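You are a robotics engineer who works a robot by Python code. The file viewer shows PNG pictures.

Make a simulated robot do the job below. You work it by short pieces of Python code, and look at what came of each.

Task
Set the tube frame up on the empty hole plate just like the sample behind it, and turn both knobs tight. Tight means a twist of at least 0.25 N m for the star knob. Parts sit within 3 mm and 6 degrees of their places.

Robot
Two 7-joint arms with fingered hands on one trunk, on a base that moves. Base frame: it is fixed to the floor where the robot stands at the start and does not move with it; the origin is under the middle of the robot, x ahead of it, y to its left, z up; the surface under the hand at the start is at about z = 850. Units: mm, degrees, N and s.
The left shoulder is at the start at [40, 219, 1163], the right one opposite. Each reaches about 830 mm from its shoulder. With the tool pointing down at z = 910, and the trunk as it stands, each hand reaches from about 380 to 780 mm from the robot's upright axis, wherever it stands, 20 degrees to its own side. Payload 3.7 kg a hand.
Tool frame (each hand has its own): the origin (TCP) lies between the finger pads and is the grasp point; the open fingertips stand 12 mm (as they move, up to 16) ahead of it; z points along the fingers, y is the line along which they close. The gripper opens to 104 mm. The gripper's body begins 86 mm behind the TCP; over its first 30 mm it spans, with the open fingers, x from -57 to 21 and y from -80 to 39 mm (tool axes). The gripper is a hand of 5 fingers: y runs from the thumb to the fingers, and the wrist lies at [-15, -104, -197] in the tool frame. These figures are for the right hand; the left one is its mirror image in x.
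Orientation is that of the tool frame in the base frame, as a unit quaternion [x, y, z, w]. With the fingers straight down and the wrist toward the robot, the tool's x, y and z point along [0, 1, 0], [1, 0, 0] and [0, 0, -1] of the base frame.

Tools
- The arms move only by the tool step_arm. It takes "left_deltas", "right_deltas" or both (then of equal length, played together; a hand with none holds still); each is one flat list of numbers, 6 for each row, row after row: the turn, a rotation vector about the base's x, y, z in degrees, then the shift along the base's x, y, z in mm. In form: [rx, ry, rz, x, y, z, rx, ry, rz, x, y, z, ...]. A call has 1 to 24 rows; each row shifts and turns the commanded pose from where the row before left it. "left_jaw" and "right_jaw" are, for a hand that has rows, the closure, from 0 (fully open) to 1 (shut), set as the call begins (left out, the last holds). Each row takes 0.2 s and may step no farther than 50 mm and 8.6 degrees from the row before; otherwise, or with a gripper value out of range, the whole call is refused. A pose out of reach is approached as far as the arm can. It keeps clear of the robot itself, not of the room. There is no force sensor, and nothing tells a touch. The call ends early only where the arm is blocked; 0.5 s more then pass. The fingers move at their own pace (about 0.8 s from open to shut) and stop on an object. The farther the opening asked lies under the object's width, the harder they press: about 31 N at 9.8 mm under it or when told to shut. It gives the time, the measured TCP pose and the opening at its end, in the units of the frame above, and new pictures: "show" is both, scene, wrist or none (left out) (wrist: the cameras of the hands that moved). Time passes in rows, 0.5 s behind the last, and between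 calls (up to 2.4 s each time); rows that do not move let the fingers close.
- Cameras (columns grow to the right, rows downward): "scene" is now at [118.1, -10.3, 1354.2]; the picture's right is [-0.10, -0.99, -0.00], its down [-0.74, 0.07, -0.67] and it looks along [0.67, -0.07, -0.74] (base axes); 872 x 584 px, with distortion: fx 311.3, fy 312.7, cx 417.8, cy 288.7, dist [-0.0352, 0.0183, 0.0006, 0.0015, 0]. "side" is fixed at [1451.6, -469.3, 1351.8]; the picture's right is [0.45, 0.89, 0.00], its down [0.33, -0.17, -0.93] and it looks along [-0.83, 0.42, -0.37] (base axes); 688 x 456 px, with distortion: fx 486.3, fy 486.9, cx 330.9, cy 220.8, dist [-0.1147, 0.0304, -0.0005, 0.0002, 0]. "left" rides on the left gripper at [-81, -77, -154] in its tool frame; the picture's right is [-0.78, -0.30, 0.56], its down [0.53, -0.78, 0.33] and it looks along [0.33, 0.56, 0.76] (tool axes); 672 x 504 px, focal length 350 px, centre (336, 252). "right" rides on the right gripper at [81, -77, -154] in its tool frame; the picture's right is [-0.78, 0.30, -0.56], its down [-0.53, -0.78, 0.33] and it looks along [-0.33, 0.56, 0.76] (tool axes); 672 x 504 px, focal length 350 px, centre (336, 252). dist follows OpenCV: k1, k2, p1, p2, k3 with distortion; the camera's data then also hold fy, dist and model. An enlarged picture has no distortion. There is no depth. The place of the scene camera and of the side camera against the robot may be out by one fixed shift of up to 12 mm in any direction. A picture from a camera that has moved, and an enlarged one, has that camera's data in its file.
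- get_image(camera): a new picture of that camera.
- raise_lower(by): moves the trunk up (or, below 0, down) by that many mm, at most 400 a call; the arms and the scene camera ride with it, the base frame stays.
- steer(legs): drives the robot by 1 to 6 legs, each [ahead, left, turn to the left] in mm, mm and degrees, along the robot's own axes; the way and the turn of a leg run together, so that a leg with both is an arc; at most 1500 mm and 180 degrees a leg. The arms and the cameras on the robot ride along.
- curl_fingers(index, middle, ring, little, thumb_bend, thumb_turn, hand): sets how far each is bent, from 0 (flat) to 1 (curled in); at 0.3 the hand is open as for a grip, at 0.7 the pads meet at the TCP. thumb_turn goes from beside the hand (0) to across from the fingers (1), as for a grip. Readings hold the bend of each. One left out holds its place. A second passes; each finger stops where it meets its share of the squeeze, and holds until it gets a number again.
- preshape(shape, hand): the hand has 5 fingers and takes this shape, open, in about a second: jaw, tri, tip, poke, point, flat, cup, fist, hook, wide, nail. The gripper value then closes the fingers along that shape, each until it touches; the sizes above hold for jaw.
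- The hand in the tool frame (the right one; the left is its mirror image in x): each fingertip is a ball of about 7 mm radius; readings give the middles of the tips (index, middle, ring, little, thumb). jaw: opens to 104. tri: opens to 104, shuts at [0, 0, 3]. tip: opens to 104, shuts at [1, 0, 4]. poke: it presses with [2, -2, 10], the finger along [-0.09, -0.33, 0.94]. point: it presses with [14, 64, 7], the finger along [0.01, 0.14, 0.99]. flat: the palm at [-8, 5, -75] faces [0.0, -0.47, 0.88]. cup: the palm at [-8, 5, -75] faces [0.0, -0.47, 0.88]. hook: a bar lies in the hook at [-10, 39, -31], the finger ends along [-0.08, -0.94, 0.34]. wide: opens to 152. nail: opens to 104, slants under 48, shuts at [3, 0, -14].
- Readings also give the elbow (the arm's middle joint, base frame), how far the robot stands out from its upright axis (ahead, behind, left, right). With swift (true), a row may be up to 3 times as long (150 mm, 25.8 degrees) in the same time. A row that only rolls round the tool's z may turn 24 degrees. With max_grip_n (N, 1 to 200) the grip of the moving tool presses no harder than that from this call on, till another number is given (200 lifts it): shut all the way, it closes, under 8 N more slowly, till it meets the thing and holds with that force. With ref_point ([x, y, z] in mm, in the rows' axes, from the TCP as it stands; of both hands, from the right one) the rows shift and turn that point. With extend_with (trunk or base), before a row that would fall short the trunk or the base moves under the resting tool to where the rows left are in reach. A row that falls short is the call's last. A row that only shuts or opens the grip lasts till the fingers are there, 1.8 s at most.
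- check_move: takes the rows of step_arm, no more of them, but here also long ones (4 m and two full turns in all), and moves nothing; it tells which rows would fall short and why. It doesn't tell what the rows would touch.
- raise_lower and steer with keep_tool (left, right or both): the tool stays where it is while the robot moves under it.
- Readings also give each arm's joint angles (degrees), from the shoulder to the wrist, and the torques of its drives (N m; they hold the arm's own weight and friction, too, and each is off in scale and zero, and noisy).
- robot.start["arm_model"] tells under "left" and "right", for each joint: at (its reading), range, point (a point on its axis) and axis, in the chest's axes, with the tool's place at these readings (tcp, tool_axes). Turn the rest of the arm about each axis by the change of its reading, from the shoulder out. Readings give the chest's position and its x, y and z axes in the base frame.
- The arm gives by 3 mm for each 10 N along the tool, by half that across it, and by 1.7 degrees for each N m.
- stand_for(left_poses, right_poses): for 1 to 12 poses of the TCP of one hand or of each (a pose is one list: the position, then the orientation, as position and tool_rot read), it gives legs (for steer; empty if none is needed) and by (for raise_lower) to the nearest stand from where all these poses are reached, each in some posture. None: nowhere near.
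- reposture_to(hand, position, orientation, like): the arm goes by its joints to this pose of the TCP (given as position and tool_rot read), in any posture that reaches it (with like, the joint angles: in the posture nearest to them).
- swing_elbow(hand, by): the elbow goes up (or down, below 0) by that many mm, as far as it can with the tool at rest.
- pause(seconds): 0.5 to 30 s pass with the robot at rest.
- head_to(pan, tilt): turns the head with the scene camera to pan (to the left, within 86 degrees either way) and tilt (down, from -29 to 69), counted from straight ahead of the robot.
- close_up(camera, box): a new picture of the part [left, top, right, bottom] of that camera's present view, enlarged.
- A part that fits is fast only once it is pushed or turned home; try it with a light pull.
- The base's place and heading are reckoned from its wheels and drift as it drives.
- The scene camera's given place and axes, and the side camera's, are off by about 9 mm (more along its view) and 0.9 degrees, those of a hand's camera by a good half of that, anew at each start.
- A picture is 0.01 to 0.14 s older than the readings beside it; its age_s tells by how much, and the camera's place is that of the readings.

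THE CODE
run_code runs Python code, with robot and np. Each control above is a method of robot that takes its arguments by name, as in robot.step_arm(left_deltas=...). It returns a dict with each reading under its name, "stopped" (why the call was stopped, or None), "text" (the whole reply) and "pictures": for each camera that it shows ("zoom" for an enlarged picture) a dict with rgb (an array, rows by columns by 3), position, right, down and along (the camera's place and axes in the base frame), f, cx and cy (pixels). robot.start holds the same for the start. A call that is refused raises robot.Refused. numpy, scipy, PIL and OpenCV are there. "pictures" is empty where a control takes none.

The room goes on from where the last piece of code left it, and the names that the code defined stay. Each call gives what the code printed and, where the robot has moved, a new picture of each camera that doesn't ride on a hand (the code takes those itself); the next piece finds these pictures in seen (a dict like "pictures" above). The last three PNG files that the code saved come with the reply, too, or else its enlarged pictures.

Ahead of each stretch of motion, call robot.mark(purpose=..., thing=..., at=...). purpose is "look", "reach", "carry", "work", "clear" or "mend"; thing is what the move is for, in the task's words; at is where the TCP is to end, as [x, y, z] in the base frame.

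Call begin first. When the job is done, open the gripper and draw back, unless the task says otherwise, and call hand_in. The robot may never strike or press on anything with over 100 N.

Request:
begin()

```text
The code runs in /workdir/runs/start0.
time_s: 0.0
left_position: [472.1, 130.5, 1193.2]
left_tool_rot: [0.707, 0.707, -0.001, -0.001]
left_finger_gap: 103.7
left_shape: jaw
left_bend: [0.3, 0.3, 0.3, 0.3, 0.3, 0.97]
left_fingertips: [[-5.7, 58.7, 3.0], [10.9, 59.1, 4.0], [27.6, 60.0, 0.4], [42.6, 56.7, -19.3], [-0.1, -58.5, 2.1]]
left_joint angles: [106.9, 36.2, -66.3, 105.0, 76.9, -104.8, 63.8]
left_joint torques: [14.03, -1.62, 5.44, -1.63, -0.66, 0.34, 0.09]
left_elbow: [293.6, 391.5, 1246.2]
right_position: [435.0, -242.0, 1151.0]
right_tool_rot: [0.707, 0.707, -0.001, 0.0]
right_finger_gap: 103.6
right_shape: jaw
right_bend: [0.3, 0.3, 0.3, 0.3, 0.3, 0.97]
right_fingertips: [[5.9, 58.3, 2.9], [-11.0, 59.5, 3.9], [-28.3, 59.0, 0.3], [-42.3, 57.3, -18.3], [0.1, -59.4, 1.9]]
right_joint angles: [86.9, 53.8, -45.1, 118.8, -105.5, 109.5, -126.8]
right_joint torques: [12.45, 0.31, 4.54, -1.26, -0.61, -0.61, 0.11]
right_elbow: [239.7, -468.3, 1167.9]
trunk travel left (down, up): [-400.0, 71.0]
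robot x, y, heading: [3.0, -0.7, 0.3]
stands out: [548.0, 343.0, 464.0, 545.0]
chest position: [3.3, -0.0, 1162.5]
chest axes: [[1.0, 0.0, -0.0021], [0.0, 1.0, 0.0005], [0.0021, -0.0005, 1.0]]
head pan, tilt: [-5.8, 47.7]
at 0 s; pictures: scene, side
```

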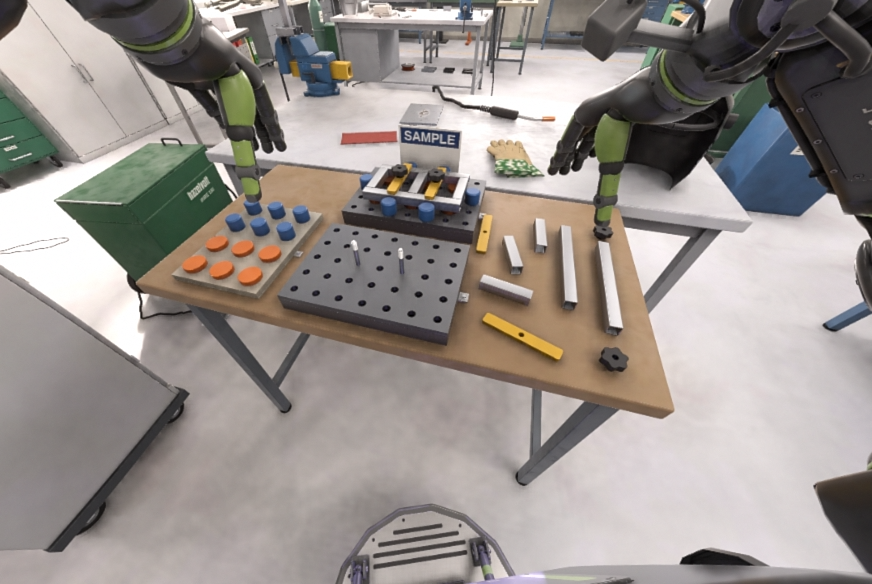

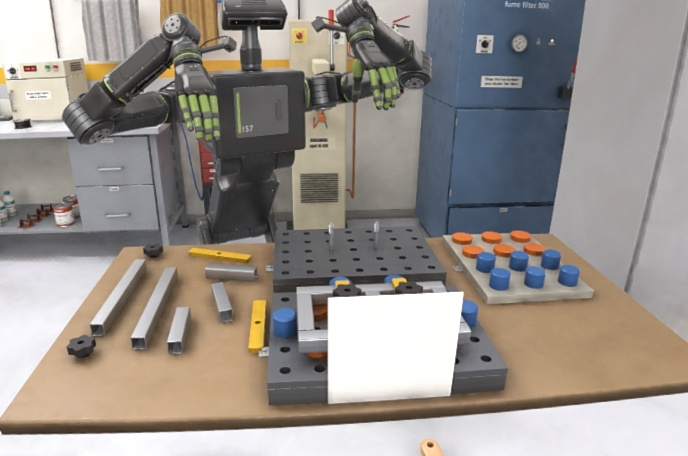

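```python
from PIL import Image
import json
print(robot.start.keys())
print(robot.start['arm_model'])
def save(p,name):
    Image.fromarray(np.asarray(p['rgb']).astype(np.uint8)).save(name)
def zoom(cam,box,name=None):
    r=robot.close_up(camera=cam,box=box)
    p=r['pictures']['zoom']
    if name: save(p,name)
    return p
z1=zoom('scene',[335,140,500,250],'z1.png')
z2=zoom('scene',[265,210,485,355],'z2.png')
z3=zoom('side',[250,255,520,420],'z3.png')
for z in (z1,z2,z3): print({k:(v if k!='rgb' else v.shape) for k,v in z.items()})
print({k:(v if k!='rgb' else v.shape) for k,v in robot.start['pictures']['scene'].items()})
```

```text
dict_keys(['stopped', 'text', 'time_s', 'left_position', 'left_tool_rot', 'left_finger_gap', 'left_shape', 'left_bend', 'left_fingertips', 'left_joint angles', 'left_joint torques', 'left_elbow', 'right_position', 'right_tool_rot', 'right_finger_gap', 'right_shape', 'right_bend', 'right_fingertips', 'right_joint angles', 'right_joint torques', 'right_elbow', 'trunk travel left (down, up)', 'robot x, y, heading', 'stands out', 'chest position', 'chest axes', 'head pan, tilt', 'pictures', 'arm_model'])
{'left': {'at': [106.87, 36.19, -66.33, 104.97, 76.87, -104.81, 63.76], 'range': [[-66.0, 170.0], [-23.0, 147.0], [-147.0, 147.0], [2.0, 144.0], [-164.0, 164.0], [-115.0, 115.0], [-172.0, 172.0]], 'point': [[37.6, 151.2, 0.6], [37.6, 219.8, 0.6], [111.0, 276.0, 23.0], [290.4, 392.3, 86.1], [324.9, 318.7, 136.8], [362.1, 146.2, 229.0], [395.3, 146.2, 185.2]], 'axis': [[0.0, -1.0, 0.0005], [-0.2922, 0.0005, 0.9564], [-0.7718, -0.5906, -0.2355], [0.4943, -0.3244, -0.8065], [-0.187, 0.8664, -0.463], [-0.7145, -0.4434, -0.5412], [-0.604, 0.0005, 0.797]], 'slides': [False, False, False, False, False, False, False], 'tcp': [467.1, 131.1, 32.1], 'tool_axes':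 [[-0.0008, 1.0, -0.0012], [1.0, 0.0008, 0.0027], [0.0027, -0.0012, -1.0]]}, 'right': {'at': [86.88, 53.78, -45.08, 118.81, -105.52, 109.5, -126.75], 'range': [[-66.0, 170.0], [-23.0, 147.0], [-147.0, 147.0], [2.0, 144.0], [-164.0, 164.0], [-115.0, 115.0], [-172.0, 172.0]], 'point': [[37.6, -150.0, 0.7], [37.6, -218.5, 0.8], [93.7, -295.3, -2.1], [236.9, -466.0, 4.6], [276.3, -405.3, 67.4], [325.7, -254.9, 188.1], [358.9, -254.9, 144.3]], 'axis': [[0.0, -1.0, 0.0005], [-0.0524, -0.0005, -0.9986], [0.5901, -0.8067, -0.0305], [-0.5318, -0.4169, 0.7371], [0.2478, 0.7557, 0.6062], [-0.6379, 0.5982, -0.485], [0.6046, -0.001, -0.7965]], 'slides': [False, False, False, False, False, False, False], 'tcp': [430.8, -240.1, -8.8], 'tool_axes': [[0.0005, 1.0, -0.0009], [1.0, -0.0005, 0.0035], [0.0035, -0.0009, -1.0]]}}
{'position': array([ 118.1,  -10.3, 1354.2]), 'right': array([-1.003e-01, -9.950e-01, -3.000e-04]), 'down': array([-0.7377,  0.0746, -0.671 ]), 'along': array([ 0.6677, -0.0671, -0.7414]), 'f': 1629.6, 'cx': 438.5, 'cy': 784.1, 'age_s': 0.035, 'rgb': (583, 872, 3)}
{'position': array([ 118.1,  -10.3, 1354.2]), 'right': array([-1.003e-01, -9.950e-01, -3.000e-04]), 'down': array([-0.7377,  0.0746, -0.671 ]), 'along': array([ 0.6677, -0.0671, -0.7414]), 'f': 1222.4, 'cx': 607.3, 'cy': 316.6, 'age_s': 0.035, 'rgb': (583, 872, 3)}
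{'position': array([1451.6, -469.3, 1351.8]), 'right': array([0.4526, 0.8917, 0.    ]), 'down': array([ 0.3265, -0.1657, -0.9306]), 'along': array([-0.8298,  0.4212, -0.3661]), 'f': 1199.7, 'cx': 204.1, 'cy': -70.8, 'age_s': 0.06, 'rgb': (452, 688, 3)}
{'position': array([ 118.1,  -10.3, 1354.2]), 'right': array([-1.003e-01, -9.950e-01, -3.000e-04]), 'down': array([-0.7377,  0.0746, -0.671 ]), 'along': array([ 0.6677, -0.0671, -0.7414]), 'f': 311.3, 'cx': 417.8, 'cy': 288.7, 'fy': 312.7, 'dist': array([-0.0352,  0.0183,  0.0006,  0.0015,  0.    ]), 'model': 'radial', 'age_s': 0.035, 'rgb': (584, 872, 3)}
at 0 s; pictures: z1.png, z2.png, z3.png
```

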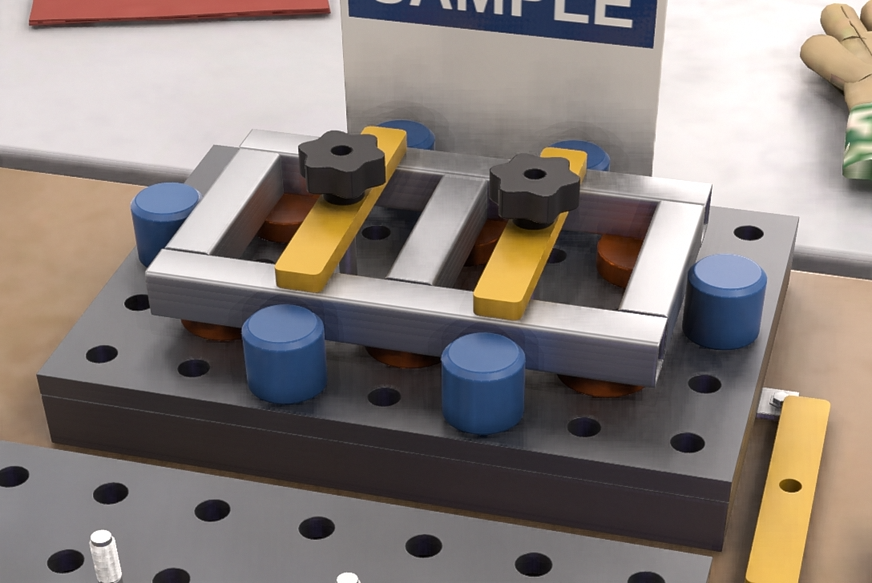

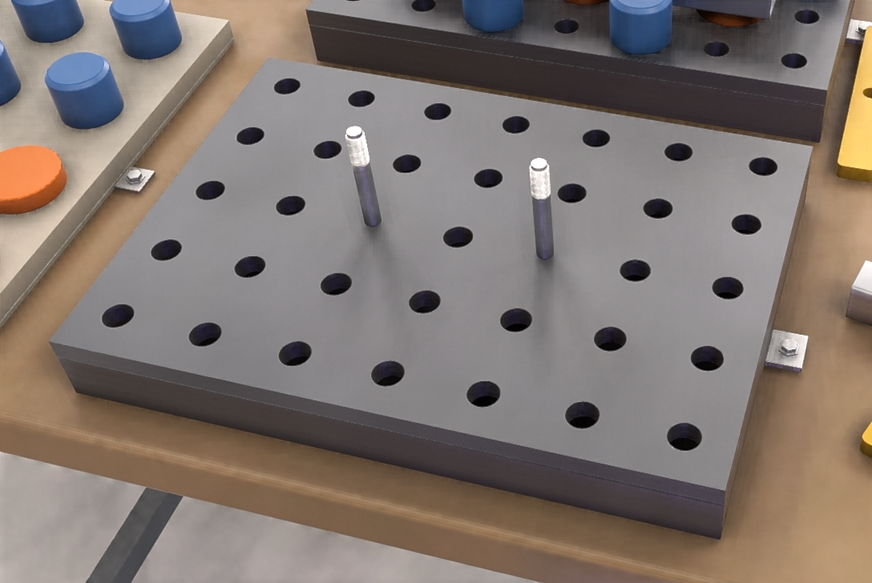

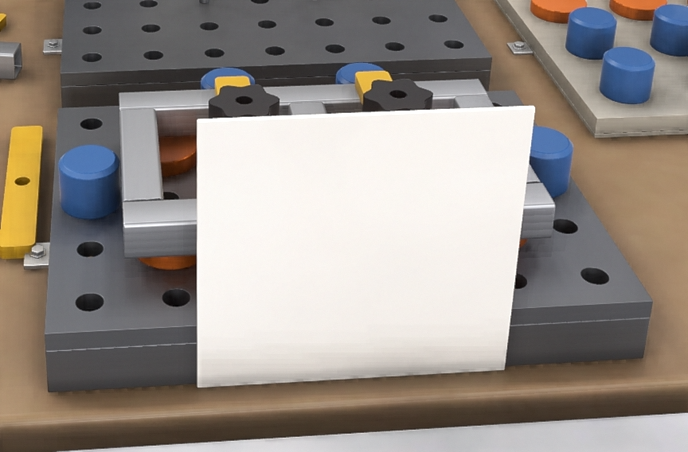

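```python
z4=zoom('scene',[165,185,335,305],'z4.png')
z5=zoom('scene',[465,200,665,380],'z5.png')
L=robot.get_image(camera='left'); R=robot.get_image(camera='right')
print(L['text'])
L=L['pictures']['left'];R=R['pictures']['right']
Image.fromarray(np.hstack([L['rgb'],R['rgb']])).save('hands.png')
for z in (L,R): print({k:(v if k!='rgb' else v.shape) for k,v in z.items()})
```

```text
taken
{'position': array([ 396.1,   48.5, 1347.1]), 'right': array([-0.2961, -0.7761, -0.5568]), 'down': array([-0.7776,  0.5344, -0.3313]), 'along': array([ 0.5546,  0.3349, -0.7617]), 'f': 349.7, 'cx': 336.0, 'cy': 252.0, 'age_s': 0.054, 'rgb': (504, 672, 3)}
{'position': array([ 360.1, -159.8, 1305.1]), 'right': array([ 0.2971, -0.7762,  0.5561]), 'down': array([-0.777 , -0.535 , -0.3316]), 'along': array([ 0.5549, -0.3337, -0.7621]), 'f': 349.7, 'cx': 336.0, 'cy': 252.0, 'age_s': 0.042, 'rgb': (504, 672, 3)}
at 0 s; pictures: z4.png, z5.png, hands.png
```

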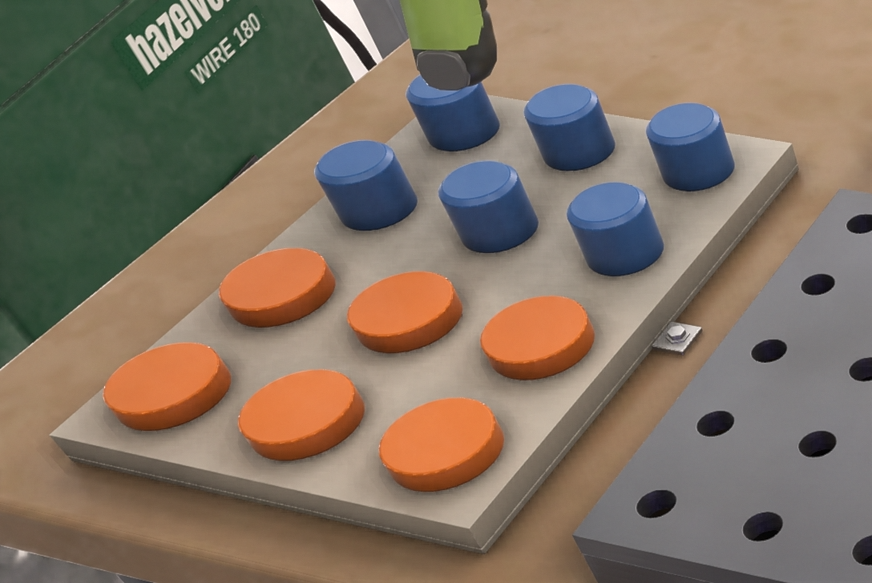

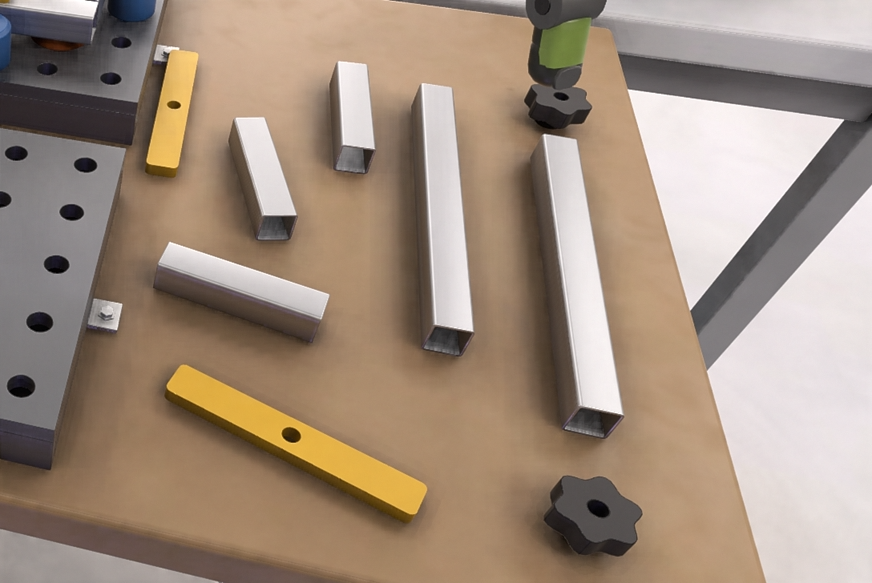

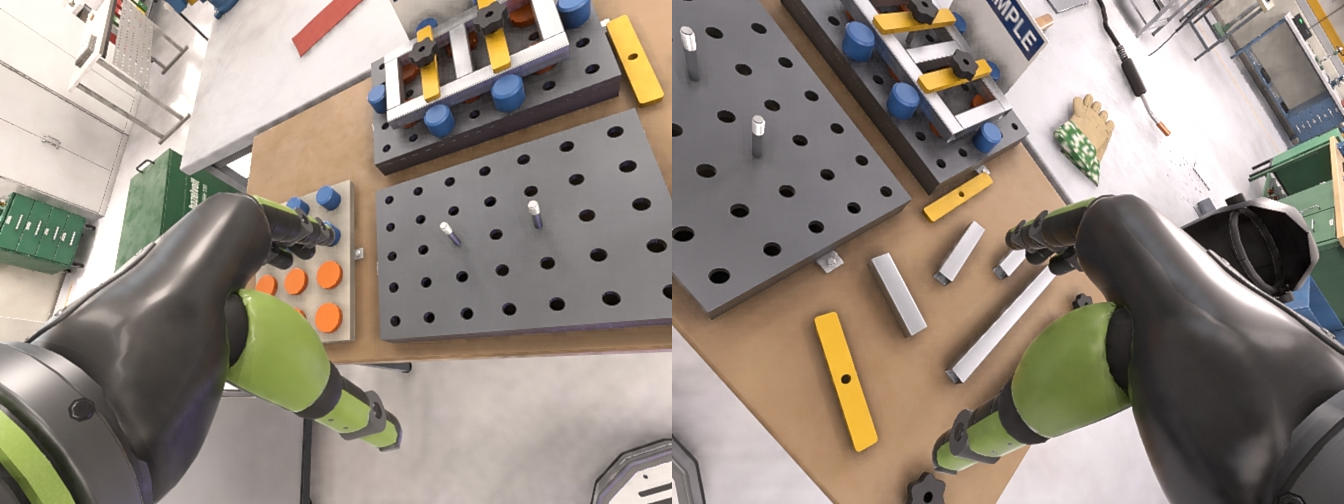

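```python
zl1=zoom('left',[355,0,635,190],'zl1.png')
zr1=zoom('right',[100,0,370,200],'zr1.png')
z6=zoom('scene',[345,155,425,215],'z6.png')
```

```text
at 0 s; pictures: zl1.png, zr1.png, z6.png
```

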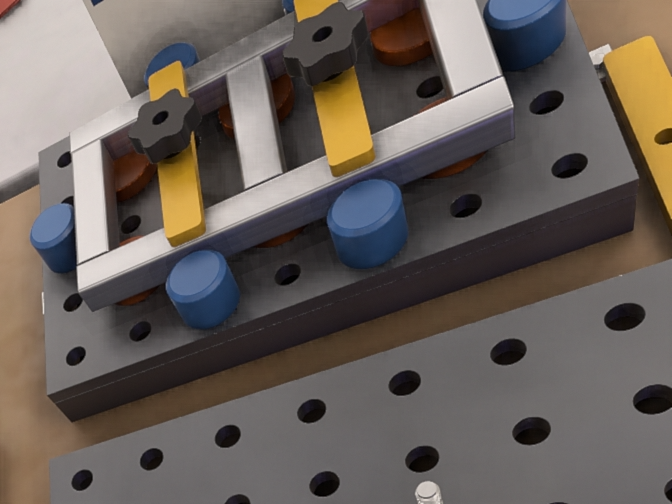

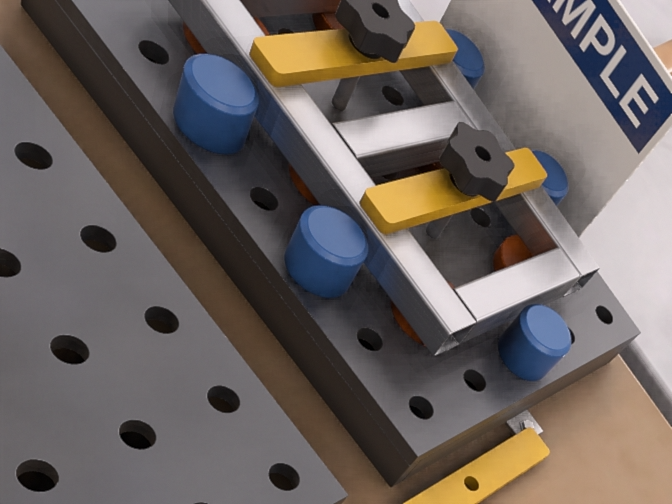

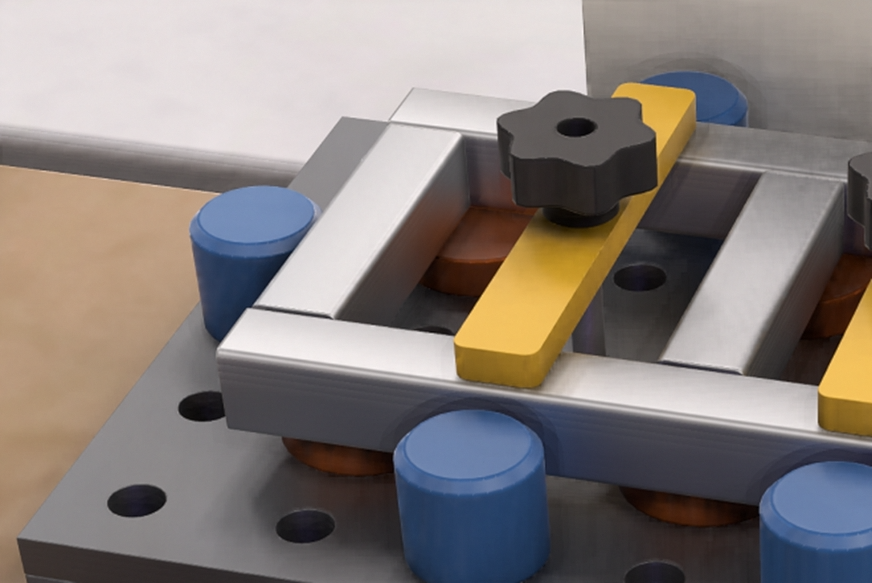

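```python
import cv2
from scipy.spatial.transform import Rotation as Rot
from scipy.optimize import least_squares
from PIL import ImageDraw
def camR(p):
    M=np.array([p['right'],p['down'],p['along']],float).T
    U,S,Vt=np.linalg.svd(M); return U@Vt
def proj(p,X):
    X=np.atleast_2d(np.array(X,float))
    Y=(X-np.array(p['position']))@camR(p)
    x=Y[:,0]/Y[:,2]; y=Y[:,1]/Y[:,2]
    if 'dist' in p and p['dist'] is not None:
        k1,k2,p1,p2,k3=p['dist']; r2=x*x+y*y
        d=1+k1*r2+k2*r2**2+k3*r2**3
        x,y=x*d+2*p1*x*y+p2*(r2+2*x*x), y*d+p1*(r2+2*y*y)+2*p2*x*y
    return np.c_[p['f']*x+p['cx'],p.get('fy',p['f'])*y+p['cy']]
def norm_uv(p,uv):
    uv=np.atleast_2d(np.array(uv,float))
    if 'dist' in p and p['dist'] is not None:
        K=np.array([[p['f'],0,p['cx']],[0,p.get('fy',p['f']),p['cy']],[0,0,1]])
        return cv2.undistortPoints(uv.reshape(-1,1,2),K,np.array(p['dist'],float)).reshape(-1,2)
    return np.c_[(uv[:,0]-p['cx'])/p['f'],(uv[:,1]-p['cy'])/p['f']]
def rays(p,uv):
    n=norm_uv(p,uv); d=np.c_[n,np.ones(len(n))]@camR(p).T
    return d/np.linalg.norm(d,axis=1)[:,None]
def onz(p,uv,z):
    d=rays(p,uv); o=np.array(p['position']); t=(z-o[2])/d[:,2]
    return o+d*t[:,None]
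def holes(p,thr=50,amin=60,amax=4000):
    g=np.asarray(p['rgb']).astype(float).mean(2)
    g=cv2.GaussianBlur(g,(0,0),1.0)
    bg=cv2.medianBlur(np.clip(g,0,255).astype(np.uint8),101).astype(float)
    m=((g<0.6*bg)).astype(np.uint8)
    cs,_=cv2.findContours(m,cv2.RETR_EXTERNAL,cv2.CHAIN_APPROX_NONE)
    out=[]
    for c in cs:
        a=cv2.contourArea(c)
        if a<amin or a>amax or len(c)<10: continue
        (cx,cy),(w,h),an=cv2.fitEllipse(c)
        if abs(np.pi*w*h/4/a-1)<0.04 and max(w,h)/min(w,h)<3.2:
            out.append((cx,cy,w,h,an))
    return np.array(out)
zl2=zoom('left',[370,105,672,345],'zl2.png')
zr2=zoom('right',[0,0,250,320],'zr2.png')
zs2=zoom('side',[262,215,452,295],'zs2.png')
np.set_printoptions(precision=1,suppress=True,linewidth=160)
for nm,z in (('scene',z2),('left',zl2),('right',zr2),('side',zs2)):
    h=holes(z,amin=40); print(nm,len(h))
    print(np.c_[h[:,:4],onz(z,h[:,:2],880)])
```

```text
scene 35
[[ 684.1  436.5   26.5   33.4  464.1  -82.1  880. ]
 [ 582.1  414.7   25.6   32.6  482.1  -34.5  880. ]
 [ 483.2  393.6   24.5   32.4  500.1   13.1  880. ]
 [ 387.6  373.2   23.4   32.   518.1   60.4  880. ]
 [ 706.8  358.1   23.8   31.3  511.8 -100.6  880. ]
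 [ 294.7  353.4   22.4   31.9  536.   107.7  880. ]
 [ 609.9  338.7   23.    30.9  529.8  -53.   880. ]
 [ 204.9  334.1   21.2   31.9  553.9  154.8  880. ]
 [ 515.8  319.9   22.3   30.5  547.6   -5.5  880. ]
 [ 117.7  315.5   20.    31.6  571.7  201.8  880. ]
 [ 424.2  301.5   21.1   30.5  565.6   42.1  880. ]
 [ 727.4  287.5   21.2   29.8  559.5 -119.2  880. ]
 [ 335.8  283.7   20.4   30.1  583.5   89.3  880. ]
 [ 634.9  270.1   20.4   29.2  577.4  -71.5  880. ]
 [ 249.6  266.4   19.5   30.1  601.3  136.5  880. ]
 [ 166.1  249.7   18.3   29.8  619.   183.5  880. ]
 [ 457.8  236.7   19.2   28.6  613.1   23.5  880. ]
 [ 746.   223.9   18.6   28.6  607.1 -137.8  880. ]
 [ 657.6  208.1   18.4   27.8  625.1  -90.   880. ]
 [ 290.3  205.1   17.8   28.1  648.7  118.1  880. ]
 [ 571.6  192.9   18.2   27.5  642.8  -42.4  880. ]
 [ 210.   190.    17.1   28.3  666.3  165.2  880. ]
 [ 487.9  177.9   17.6   27.   660.6    5.1  880. ]
 [ 762.7  166.2   17.    27.2  654.8 -156.2  880. ]
 [ 406.5  163.5   16.9   27.2  678.3   52.5  880. ]
 [ 678.2  151.8   16.8   26.5  672.7 -108.5  880. ]
 [ 327.2  149.3   16.    26.8  696.    99.7  880. ]
 [ 595.9  137.9   16.3   26.2  690.4  -60.9  880. ]
 [ 250.   135.6   15.5   26.5  713.6  146.8  880. ]
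 [ 515.5  124.3   15.9   25.8  708.2  -13.4  880. ]
 [ 437.3  111.3   15.2   25.6  725.7   34.   880. ]
 [ 361.1   98.4   14.8   25.1  743.4   81.3  880. ]
 [ 286.7   85.9   13.9   25.2  760.8  128.4  880. ]
 [ 793.8   60.6   12.1   23.7  754.8 -195.3  880. ]
 [ 807.    16.4   11.3   22.9  802.6 -214.2  880. ]]
left 34
[[  91.   453.5   20.    22.2  574.1  204.9  880. ]
 [ 162.1  446.2   22.5   23.3  554.8  158.1  880. ]
 [ 241.4  437.8   24.4   25.4  535.5  111.3  880. ]
 [ 330.1  428.6   25.7   28.7  516.4   64.7  880. ]
 [ 430.2  418.2   27.1   33.3  497.2   18.2  880. ]
 [ 544.2  406.1   29.    38.9  478.2  -28.5  880. ]
 [  87.4  382.9   18.8   20.9  621.1  186.   880. ]
 [ 155.5  372.1   20.8   22.5  601.9  139.2  880. ]
 [ 231.1  360.2   22.7   24.5  582.5   92.4  880. ]
 [ 315.5  346.7   23.6   27.5  563.3   45.6  880. ]
 [ 410.3  331.7   25.2   31.6  544.1   -1.   880. ]
 [  84.   317.4   17.4   20.2  668.2  167.1  880. ]
 [ 517.4  314.7   27.    36.3  524.9  -47.5  880. ]
 [ 149.5  303.7   19.1   21.9  648.9  120.1  880. ]
 [ 639.5  295.3   29.    42.   505.8  -94.   880. ]
 [ 302.1  271.7   22.3   26.6  610.3   26.6  880. ]
 [  80.9  256.1   15.8   20.   715.6  148.   880. ]
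 [ 143.9  240.1   17.5   21.8  696.1  101.1  880. ]
 [ 493.1  231.8   24.9   34.1  571.8  -66.7  880. ]
 [ 213.2  222.3   19.    23.2  676.7   54.2  880. ]
 [ 607.6  207.9   26.4   39.5  552.6 -113.1  880. ]
 [ 290.1  202.7   20.2   25.4  657.3    7.4  880. ]
 [  77.7  199.3   14.6   19.3  762.9  129.2  880. ]
 [ 138.6  180.9   16.    21.   743.4   82.   880. ]
 [ 375.4  180.8   21.5   28.7  638.   -39.2  880. ]
 [ 205.3  160.8   17.    22.7  723.9   35.   880. ]
 [ 471.   156.2   22.9   32.6  618.7  -85.9  880. ]
 [ 278.6  138.8   18.4   24.8  704.5  -11.7  880. ]
 [ 578.8  128.6   24.4   37.1  599.5 -132.4  880. ]
 [ 360.   114.3   19.6   27.6  685.2  -58.4  880. ]
 [  72.3   90.7   12.    18.2  862.7   88.9  880. ]
 [ 450.7   87.    21.1   30.9  665.8 -105.1  880. ]
 [ 128.8   68.8   13.    19.1  843.1   41.6  880. ]
 [ 552.5   56.4   22.1   35.6  646.4 -151.7  880. ]]
right 28
[[  74.2  434.3   24.    33.2  447.8  -67.1  880. ]
 [ 157.3  392.3   21.4   27.7  495.2  -86.8  880. ]
 [  16.7  368.2   23.7   35.2  467.5  -19.5  880. ]
 [ 226.8  357.2   19.    24.   542.5 -106.4  880. ]
 [ 106.2  331.4   21.2   29.6  515.1  -39.2  880. ]
 [ 285.9  327.1   16.9   20.9  589.9 -125.9  880. ]
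 [ 336.9  301.3   14.8   19.2  637.3 -145.5  880. ]
 [ 180.8  300.7   18.7   25.4  562.5  -58.8  880. ]
 [ 244.2  274.6   16.6   22.4  609.9  -78.5  880. ]
 [  53.5  268.7   20.5   31.6  534.9    8.5  880. ]
 [ 423.6  257.6    9.6   13.9  736.2 -186.6  880. ]
 [ 298.5  252.3   14.6   20.3  657.2  -98.   880. ]
 [ 457.8  240.3    9.3   14.6  783.8 -206.3  880. ]
 [ 201.3  220.8   16.2   23.8  629.9  -30.8  880. ]
 [ 391.5  214.5   10.9   15.9  756.5 -139.5  880. ]
 [ 539.6  198.8    7.    11.9  924.9 -264.6  880. ]
 [ 259.4  202.1   14.3   21.4  677.2  -50.5  880. ]
 [  85.   183.3   17.8   28.9  602.4   36.6  880. ]
 [ 157.4  165.7   15.9   24.9  649.9   16.9  880. ]
 [ 219.4  150.8   13.9   22.5  697.3   -2.9  880. ]
 [ 324.   125.6    9.8   17.2  796.4  -44.2  880. ]
 [ 112.5  109.3   15.5   26.7  669.9   64.6  880. ]
 [ 462.7   96.7    6.    11.6  978.  -125.9  880. ]
 [ 178.2   98.2   13.8   23.8  717.3   45.   880. ]
 [  66.2   51.3   15.2   28.9  690.   112.6  880. ]
 [ 136.3   44.3   13.4   25.   737.5   92.9  880. ]
 [ 254.8   32.6    9.8   19.6  837.6   51.3  880. ]
 [ 397.6    6.1    5.1   11.3 1027.4  -10.6  880. ]]
side 23
[[  83.8  385.2   14.9   30.6  703.5 -186.2  880. ]
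 [ 305.9  351.    12.    24.3  724.6  -65.6  880. ]
 [ 530.8  341.9   10.1   23.1  771.5   48.9  880. ]
 [  84.6  288.8   10.3   27.5  603.1 -145.3  880. ]
 [ 174.3  285.3   11.2   26.9  622.6  -97.1  880. ]
 [ 263.2  282.1   10.9   27.3  642.4  -49.1  880. ]
 [ 351.5  278.7   11.    26.8  662.1   -0.9  880. ]
 [ 438.9  275.6   11.    26.5  682.    47.   880. ]
 [ 525.8  272.6   10.8   26.6  701.9   94.9  880. ]
 [ 612.3  269.7    9.8   26.5  722.   142.8  880. ]
 [ 171.1  246.1    9.6   24.9  574.9  -77.3  880. ]
 [ 255.5  243.    10.1   25.1  594.3  -29.5  880. ]
 [ 340.   240.1   10.1   24.7  614.2   18.6  880. ]
 [ 423.4  237.2    9.9   25.1  633.9   66.5  880. ]
 [ 506.6  234.4    9.2   25.8  653.9  114.5  880. ]
 [ 588.9  231.7    8.6   26.   673.8  162.2  880. ]
 [ 167.3  210.     8.5   24.1  526.5  -57.9  880. ]
 [ 329.7  204.9    8.5   23.9  566.5   38.2  880. ]
 [ 488.9  199.7    8.1   23.8  606.2  133.8  880. ]
 [ 319.7  172.4    7.5   23.6  518.5   57.6  880. ]
 [ 472.9  167.5    7.3   22.8  558.1  153.6  880. ]
 [ 310.5  142.4    7.2   21.1  470.4   77.1  880. ]
 [ 384.4  140.2    6.7   21.5  490.1  125.1  880. ]]
at 0 s; pictures: zl2.png, zr2.png, zs2.png
```

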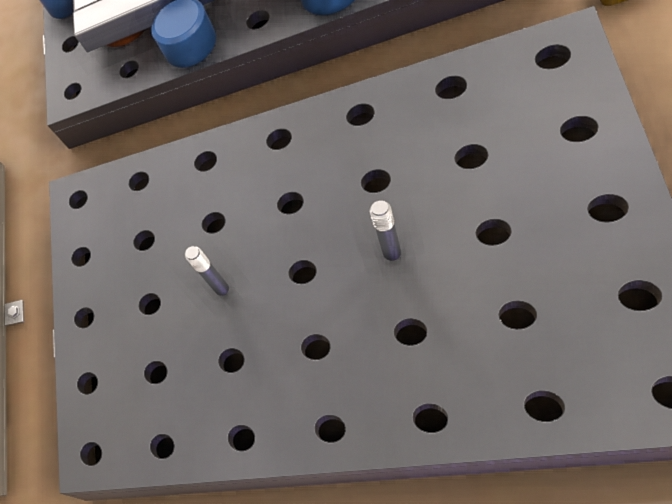

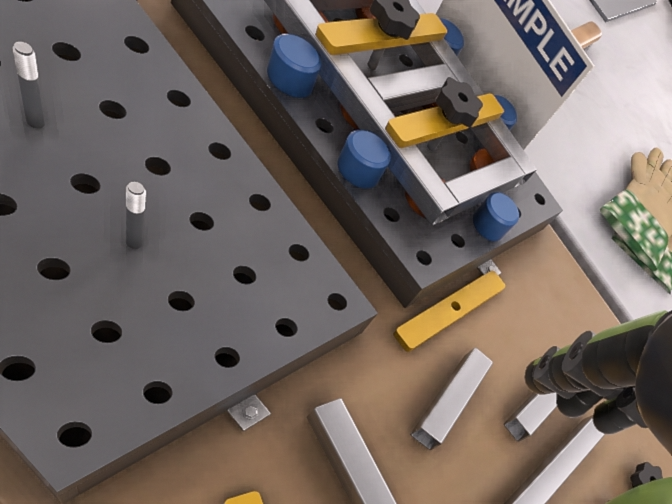

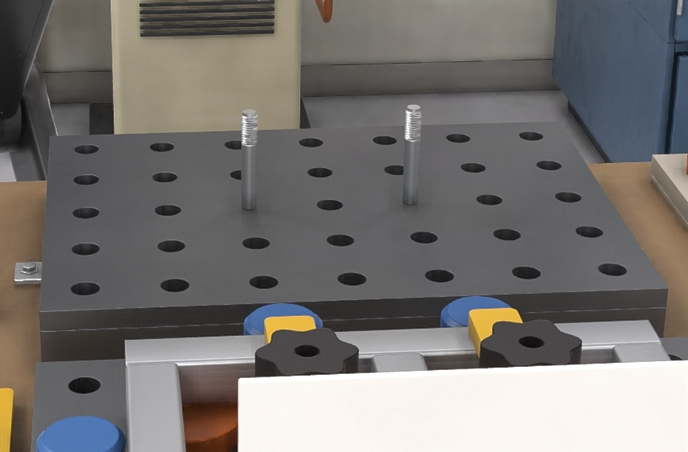

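```python
def Rz(a): return Rot.from_euler('z',a,degrees=True).as_matrix()
PC=np.array([610,23,885.]); PA=-22.0
def match(z,h,PC,PA,zz=885):
    X=onz(z,h[:,:2],zz); q=(X-PC)@Rz(PA)
    return q
def pnp(z,uv,P):
    n=norm_uv(z,uv)
    ok,rv,tv=cv2.solvePnP(P.astype(float),n,np.eye(3),None,flags=cv2.SOLVEPNP_IPPE)
    rv,tv=cv2.solvePnPRefineLM(P.astype(float),n,np.eye(3),None,rv,tv)
    Rm=cv2.Rodrigues(rv)[0]
    Y=P@Rm.T+tv.ravel(); e=(Y[:,:2]/Y[:,2:]-n)*z['f']
    return Rm,tv.ravel(),e
fits={}
for nm,z in (('scene',z2),('left',zl2),('right',zr2),('side',zs2)):
    h=holes(z,amin=40); q=match(z,h,PC,PA)
    off=np.angle(np.exp(2j*np.pi*q[:,:2]/50).mean(0))*50/2/np.pi
    g=np.round((q[:,:2]-off)/50); k=(abs(g[:,0])<=2)&(abs(g[:,1])<=3)
    P=np.c_[g[k]*50,np.zeros(k.sum())]
    Rm,t,e=pnp(z,h[k,:2],P)
    Rw=camR(z)@Rm; tw=camR(z)@t+z['position']
    fits[nm]=(Rm,t,z)
    print(nm,k.sum(),'off',off,'rms',np.sqrt((e**2).mean()).round(2),'centre',tw,'rot',np.round(Rot.from_matrix(Rw).as_euler('xyz',degrees=True),2).tolist())
```

```text
scene 33 off [-1.5 -0.8] rms 0.06 centre [604.3  22.9 888.4] rot [-0.7, -0.06, -21.26]
left 32 off [-2.7  2.9] rms 0.09 centre [608.2  26.8 884.4] rot [0.53, -0.71, -22.19]
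right 20 off [-12.3   4.6] rms 0.07 centre [595.4  30.9 892.2] rot [0.59, 0.08, -22.47]
side 18 off [15.3 -3.8] rms 0.14 centre [645.7   0.2 897.7] rot [-0.12, -0.08, -22.22]
at 0 s; pictures: none, as the robot has not moved
```

```python
PCAM={}
for nm,(Rm,t,z) in fits.items():
    Rc=Rm.T; c=-Rm.T@t
    PCAM[nm]=(Rc,c)
    print(nm,'cam in plate',c,' given',z['position'])
import itertools
for a,b in itertools.combinations(fits,2):
    print(a,b,np.linalg.norm(PCAM[a][1]-PCAM[b][1]).round(1),np.linalg.norm(fits[a][2]['position']-fits[b][2]['position']).round(1))
def inplate(p,nm):
    Rc,c=PCAM[nm]; q=dict(p); q['position']=c; q['right'],q['down'],q['along']=Rc.T; return q
def tri(obs):
    A=np.zeros((3,3));b=np.zeros(3);ds=[]
    for p,uv in obs:
        d=rays(p,uv)[0]; M=np.eye(3)-np.outer(d,d); A+=M; b+=M@np.array(p['position'])
    X=np.linalg.solve(A,b)
    return X,[np.linalg.norm(proj(p,X)[0]-uv).round(1) for p,uv in obs]
Z1=inplate(z1,'scene');Z2=inplate(z2,'scene');Z3=inplate(z3,'side');Z4=inplate(z4,'scene');Z5=inplate(z5,'scene');Z6=inplate(z6,'scene')
ZL1=inplate(zl1,'left');ZL2=inplate(zl2,'left');ZR1=inplate(zr1,'right');ZR2=inplate(zr2,'right');ZS2=inplate(zs2,'side')
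for nm,z in (('z1',Z1),('zl1',ZL1),('zr1',ZR1),('z3',Z3)):
    h=holes(z,amin=40); print(nm); print(np.c_[h[:,:4],onz(z,h[:,:2],0)])
print('stud tops')
print(tri([(Z2,(355,131)),(ZL2,(193,253)),(ZR2,(23,48)),(ZS2,(413,107))]))
print(tri([(Z2,(539,163)),(ZL2,(380,208)),(ZR2,(136,188)),(ZS2,(249,112))]))
```

```text
scene cam in plate [-440.6 -212.9  463.7]  given [ 118.1  -10.3 1354.2]
left cam in plate [-198.8  -55.7  465.8]  given [ 396.1   48.5 1347.1]
right cam in plate [-145.1 -261.9  415.4]  given [ 360.1 -159.8 1305.1]
side cam in plate [ 924.2 -130.8  452.5]  given [1451.6 -469.3 1351.8]
scene left 288.4 284.2
scene right 303.4 288.7
scene side 1367.3 1410.3
left right 219.0 215.5
left side 1125.6 1175.7
right side 1078.0 1135.5
z1
[[ 533.2  564.4   23.    36.   100.1 -100.1    0. ]
 [  65.4  561.    21.9   36.5   50.1   99.9    0. ]
 [ 423.4  545.8   22.2   35.5  100.1  -50.1    0. ]
 [ 316.4  527.8   21.7   35.   100.1   -0.1    0. ]
 [ 212.1  510.2   20.8   34.6  100.1   49.9    0. ]
 [ 110.4  493.    20.    34.6  100.1  100.     0. ]
 [ 790.3  485.2   11.6   20.3  184.5 -201.4    0. ]
 [  12.7  476.    19.9   30.4  100.5  149.4    0. ]
 [ 687.4  442.3   17.9   32.6  205.2 -150.2    0. ]
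 [ 384.6  397.    14.4   30.3  204.8   -0.5    0. ]
 [ 704.8  383.8   16.1   31.3  255.1 -150.4    0. ]
 [ 193.3  367.7   14.6   31.   205.1  100.     0. ]
 [ 101.4  353.7   16.2   31.   205.1  150.     0. ]
 [ 748.3  232.6   13.7   28.8  405.2 -150.2    0. ]
 [ 534.3  173.6    9.3   21.1  441.5  -20.2    0. ]
 [ 341.1  150.1    8.8   20.3  441.3   97.9    0. ]]
zl1
[[ 324.2  483.7   23.4   29.8   49.9    0.     0. ]
 [  81.9  479.7   17.2   22.4   99.9  149.8    0. ]
 [ 151.2  458.8   18.5   24.3   99.9   99.9    0. ]
 [ 422.   458.6   24.7   33.3   50.   -50.     0. ]
 [ 227.3  435.9   20.    26.4   99.9   50.     0. ]
 [ 531.2  430.6   26.4   37.5   50.  -100.     0. ]
 [ 311.4  410.6   21.6   28.6  100.    -0.1   -0. ]
 [ 653.4  399.1   28.3   40.4   50.  -149.7   -0. ]
 [ 404.4  382.7   22.9   32.1   99.9  -50.     0. ]
 [  75.3  355.8   14.3   21.1  204.7  149.9    0. ]
 [ 508.1  351.5   24.1   35.6   99.9 -100.     0. ]
 [ 140.2  330.6   14.8   23.2  204.8   99.7    0. ]
 [ 624.3  316.5   25.7   40.6  100.  -150.     0. ]
 [ 287.6  274.1   16.1   25.7  204.6   -0.3    0. ]
 [ 466.   205.1   19.    31.3  204.8 -100.3   -0. ]
 [ 569.3  165.3   21.1   36.4  204.8 -150.     0. ]
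 [  64.   159.5   12.7   18.4  404.1  150.9    0. ]
 [ 159.9  117.4    9.1   17.5  396.    69.2    0. ]
 [ 546.3  102.1   19.4   35.3  254.7 -150.    -0. ]
 [ 321.9   33.7   10.4   21.   396.1  -48.8   -0. ]]
zr1
[[ 471.1  483.3   10.6   14.1  200.3 -204.9    0. ]
 [ 283.6  476.5   24.3   31.3   99.9 -150.2    0. ]
 [  37.   475.5   30.3   41.2   -0.  -100.2    0. ]
 [ 137.1  434.3   26.9   36.5   50.  -100.2    0. ]
 [ 420.8  407.3   17.7   25.4  204.7 -150.3    0. ]
 [ 223.3  399.    24.    33.1  100.  -100.2    0. ]
 [ 474.7  380.3   15.5   23.3  254.6 -150.5    0. ]
 [  69.4  349.3   26.2   38.8   50.   -50.1    0. ]
 [ 369.8  339.7   16.9   25.4  204.7 -100.7    0. ]
 [ 603.9  314.6   11.8   20.5  404.  -150.3    0. ]
 [ 161.3  319.7   23.5   35.    99.9  -50.2    0. ]
 [  98.   238.5   22.9   36.6  100.    -0.2   -0. ]
 [ 480.4  217.6   12.4   21.9  353.8  -51.1    0. ]
 [ 264.1  199.    16.3   28.5  204.7   -0.7    0. ]
 [ 482.6  153.2    9.7   18.4  398.4   -6.3    0. ]
 [  33.1  155.4   22.4   38.9  100.    49.8    0. ]
 [ 153.6   51.9   16.9   32.6  204.8   99.6    0. ]
 [ 380.    10.2    9.1   19.5  398.4  114.3   -0. ]]
z3
[[  89.   302.2   15.6   27.   355.2 -149.8    0. ]
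 [ 594.7  275.9   13.8   27.6  355.1  150.3    0. ]
 [  89.5  249.1   13.1   25.2  305.1 -149.9    0. ]
 [ 564.7  226.1   12.9   24.9  305.1  150.4    0. ]
 [  90.7  123.6    9.7   20.5  154.8 -150.     0. ]
 [ 153.2   55.     6.5   17.6   49.9  -99.8    0. ]
 [ 213.9   52.7    7.1   17.5   49.7  -50.1    0. ]
 [ 274.5   50.6    7.1   17.    49.9   -0.1    0. ]
 [ 334.5   48.5    7.1   17.    49.9   49.8    0. ]
 [ 394.4   46.3    6.9   16.9   50.   100.     0. ]
 [ 208.9   26.     6.3   16.    -0.2  -49.9    0. ]
 [ 266.8   24.     6.2   15.7   -0.2    0.1    0. ]
 [ 323.9   22.     6.2   15.9   -0.2   49.8   -0. ]
 [ 380.9   20.     6.1   16.1   -0.3   99.8   -0. ]]
stud tops
(array([-8.2, 42.6, 76.4]), [np.float64(8.2), np.float64(6.3), np.float64(12.9), np.float64(6.0)])
(array([ -7.8, -53.7,  76.1]), [np.float64(8.4), np.float64(8.4), np.float64(10.8), np.float64(6.5)])
at 0 s; pictures: none, as the robot has not moved
```

```python
Rc,c=PCAM['side']; PCAM['side']=(Rc,c+np.array([50,0,0]))
Z3=inplate(z3,'side');ZS2=inplate(zs2,'side')
print(tri([(Z2,(355,131)),(ZL2,(193,253)),(ZR2,(23,48)),(ZS2,(413,107))]))
print(tri([(Z2,(539,163)),(ZL2,(380,208)),(ZR2,(136,188)),(ZS2,(249,112))]))
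za=inplate(zoom('scene',[410,160,490,225],'za.png'),'scene')
zb=inplate(zoom('side',[262,275,377,375],'zb.png'),'side')
zc=inplate(zoom('right',[230,55,345,160],'zc.png'),'right')
```

```text
(array([-0.1, 49.6, 63.3]), [np.float64(0.6), np.float64(0.7), np.float64(0.3), np.float64(0.4)])
(array([  0.1, -50.1,  63.2]), [np.float64(0.3), np.float64(0.6), np.float64(0.6), np.float64(0.2)])
at 0 s; pictures: za.png, zb.png, zc.png
```

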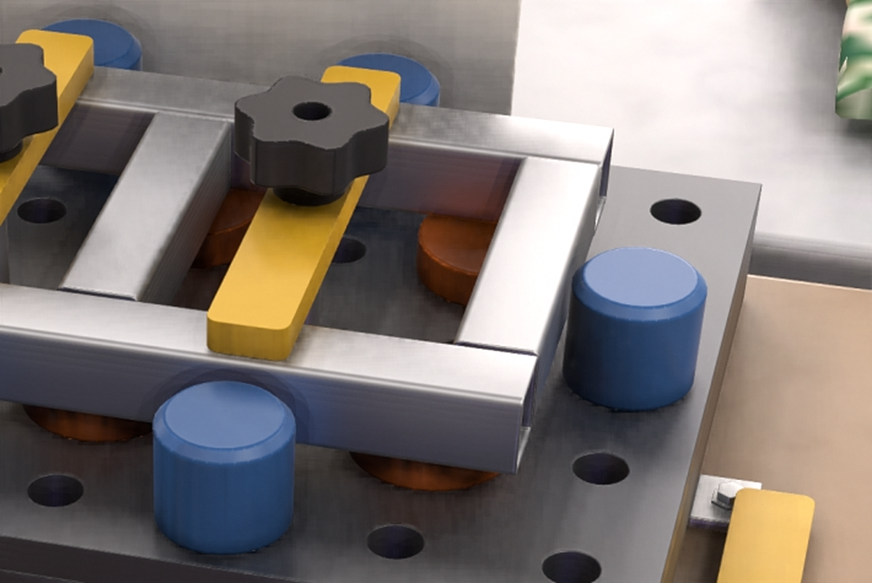

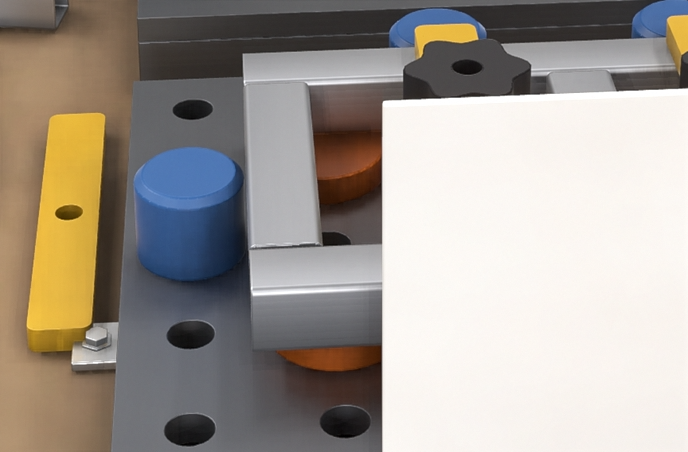

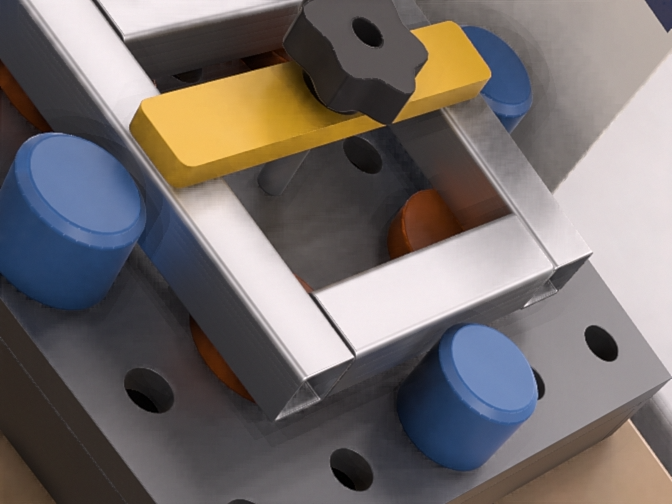

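```python
S=np.array([305,0,0])
def T(name,*obs,off=S):
    X,e=tri(obs); print(name,X-off,[float(x) for x in e]); return X
T('junction outer',(za,(534,355)),(zc,(354,357)),(zb,(243,82)))
T('junction inner',(za,(456,343)),(zc,(313,292)),(zb,(307,82)))
T('near outer top',(za,(522,399)),(zc,(303,381)),(zb,(243,54)))
T('near outer bot',(za,(517,473)),(zc,(276,419)))
T('far outer top',(za,(612,128)),(zc,(591,255)),(zb,(251,290)))
T('far junc inner',(za,(526,157)),(zc,(514,213)),(zb,(322,245)))
T('blue top',(za,(640,277)),(zc,(489,368)),(zb,(188,173)))
T('knob top',(za,(312,110)),(zc,(367,32)),(zb,(466,66)))
T('bar near corner R',(za,(294,328)),(zc,(187,168)),(zb,(415,26)))
T('bar near corner L',(za,(207,318)),(zc,(141,101)),(zb,(476,25)))
T('bar far corner R',(za,(401,73)),(zc,(492,74)))
T('mid tube near R',(za,(135,300)),(zc,(126,38)),(zb,(548,71)))
T('mid tube near L',(za,(60,289)),(zb,(610,71)))
T('left near outer top',(Z6,(216,356)),(ZL1,(81,290)))
T('left junction',(Z6,(254,307)),(ZL1,(77,264)))
T('left junction in',(Z6,(333,317)),(ZL1,(109,253)))
T('left far outer top',(Z6,(413,88)),(ZL1,(71,131)),(Z3,(554,203)))
T('knob2 top',(Z6,(575,127)),(ZL1,(160,117)),(Z3,(398,94)))
T('loose bar hole',(zb,(68,212)),(Z5,(174,104)),(ZR1,(471,483)),off=0)
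T('loose bar hole',(zb,(68,212)),(Z5,(174,104)),(ZR2,(456,305)),off=0)
zd=inplate(zoom('side',[55,230,275,370],'zd.png'),'side')
ze=inplate(zoom('side',[435,215,605,315],'ze.png'),'side')
zf=inplate(zoom('left',[240,170,370,345],'zf.png'),'left')
```

```text
junction outer [ -55.7 -129.    37. ] [2.1, 2.0, 0.1]
junction inner [ -53.7 -105.5   36.8] [2.2, 1.9, 2.5]
near outer top [ -78.6 -129.1   36.5] [2.7, 3.0, 1.3]
near outer bot [ -75.1 -129.1   11.5] [1.5, 1.4]
far outer top [  77.8 -129.2   36.3] [2.6, 3.3, 1.9]
far junc inner [  54.4 -105.4   36.3] [2.9, 1.3, 3.3]
blue top [  -0.6 -149.8   32.5] [2.9, 2.0, 0.6]
knob top [ -0.1 -50.3  71.7] [0.7, 1.2, 1.0]
bar near corner R [-75.7 -62.4  47.4] [5.2, 1.7, 3.1]
bar near corner L [-74.9 -38.2  46.9] [2.2, 2.3, 2.9]
bar far corner R [ 73.4 -62.4  48.9] [0.3, 0.3]
mid tube near R [-54.2 -12.   37. ] [2.2, 2.6, 1.7]
mid tube near L [-53.5  11.8  36.4] [3.1, 2.3]
left near outer top [-78.6 128.2  35.7] [4.2, 1.8]
left junction [-52.4 129.2  35.1] [1.2, 0.5]
left junction in [-59.5 102.9  39.6] [2.8, 1.2]
left far outer top [ 77.6 128.6  36.8] [0.9, 1.3, 1.3]
knob2 top [ 0.  50.1 71.5] [0.3, 0.3, 0.4]
loose bar hole [ 227.3 -200.5  -31.7] [0.4, 0.6, 0.6]
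loose bar hole [ 227.7 -200.4  -31.6] [0.1, 0.4, 0.3]
at 0 s; pictures: zd.png, ze.png, zf.png
```

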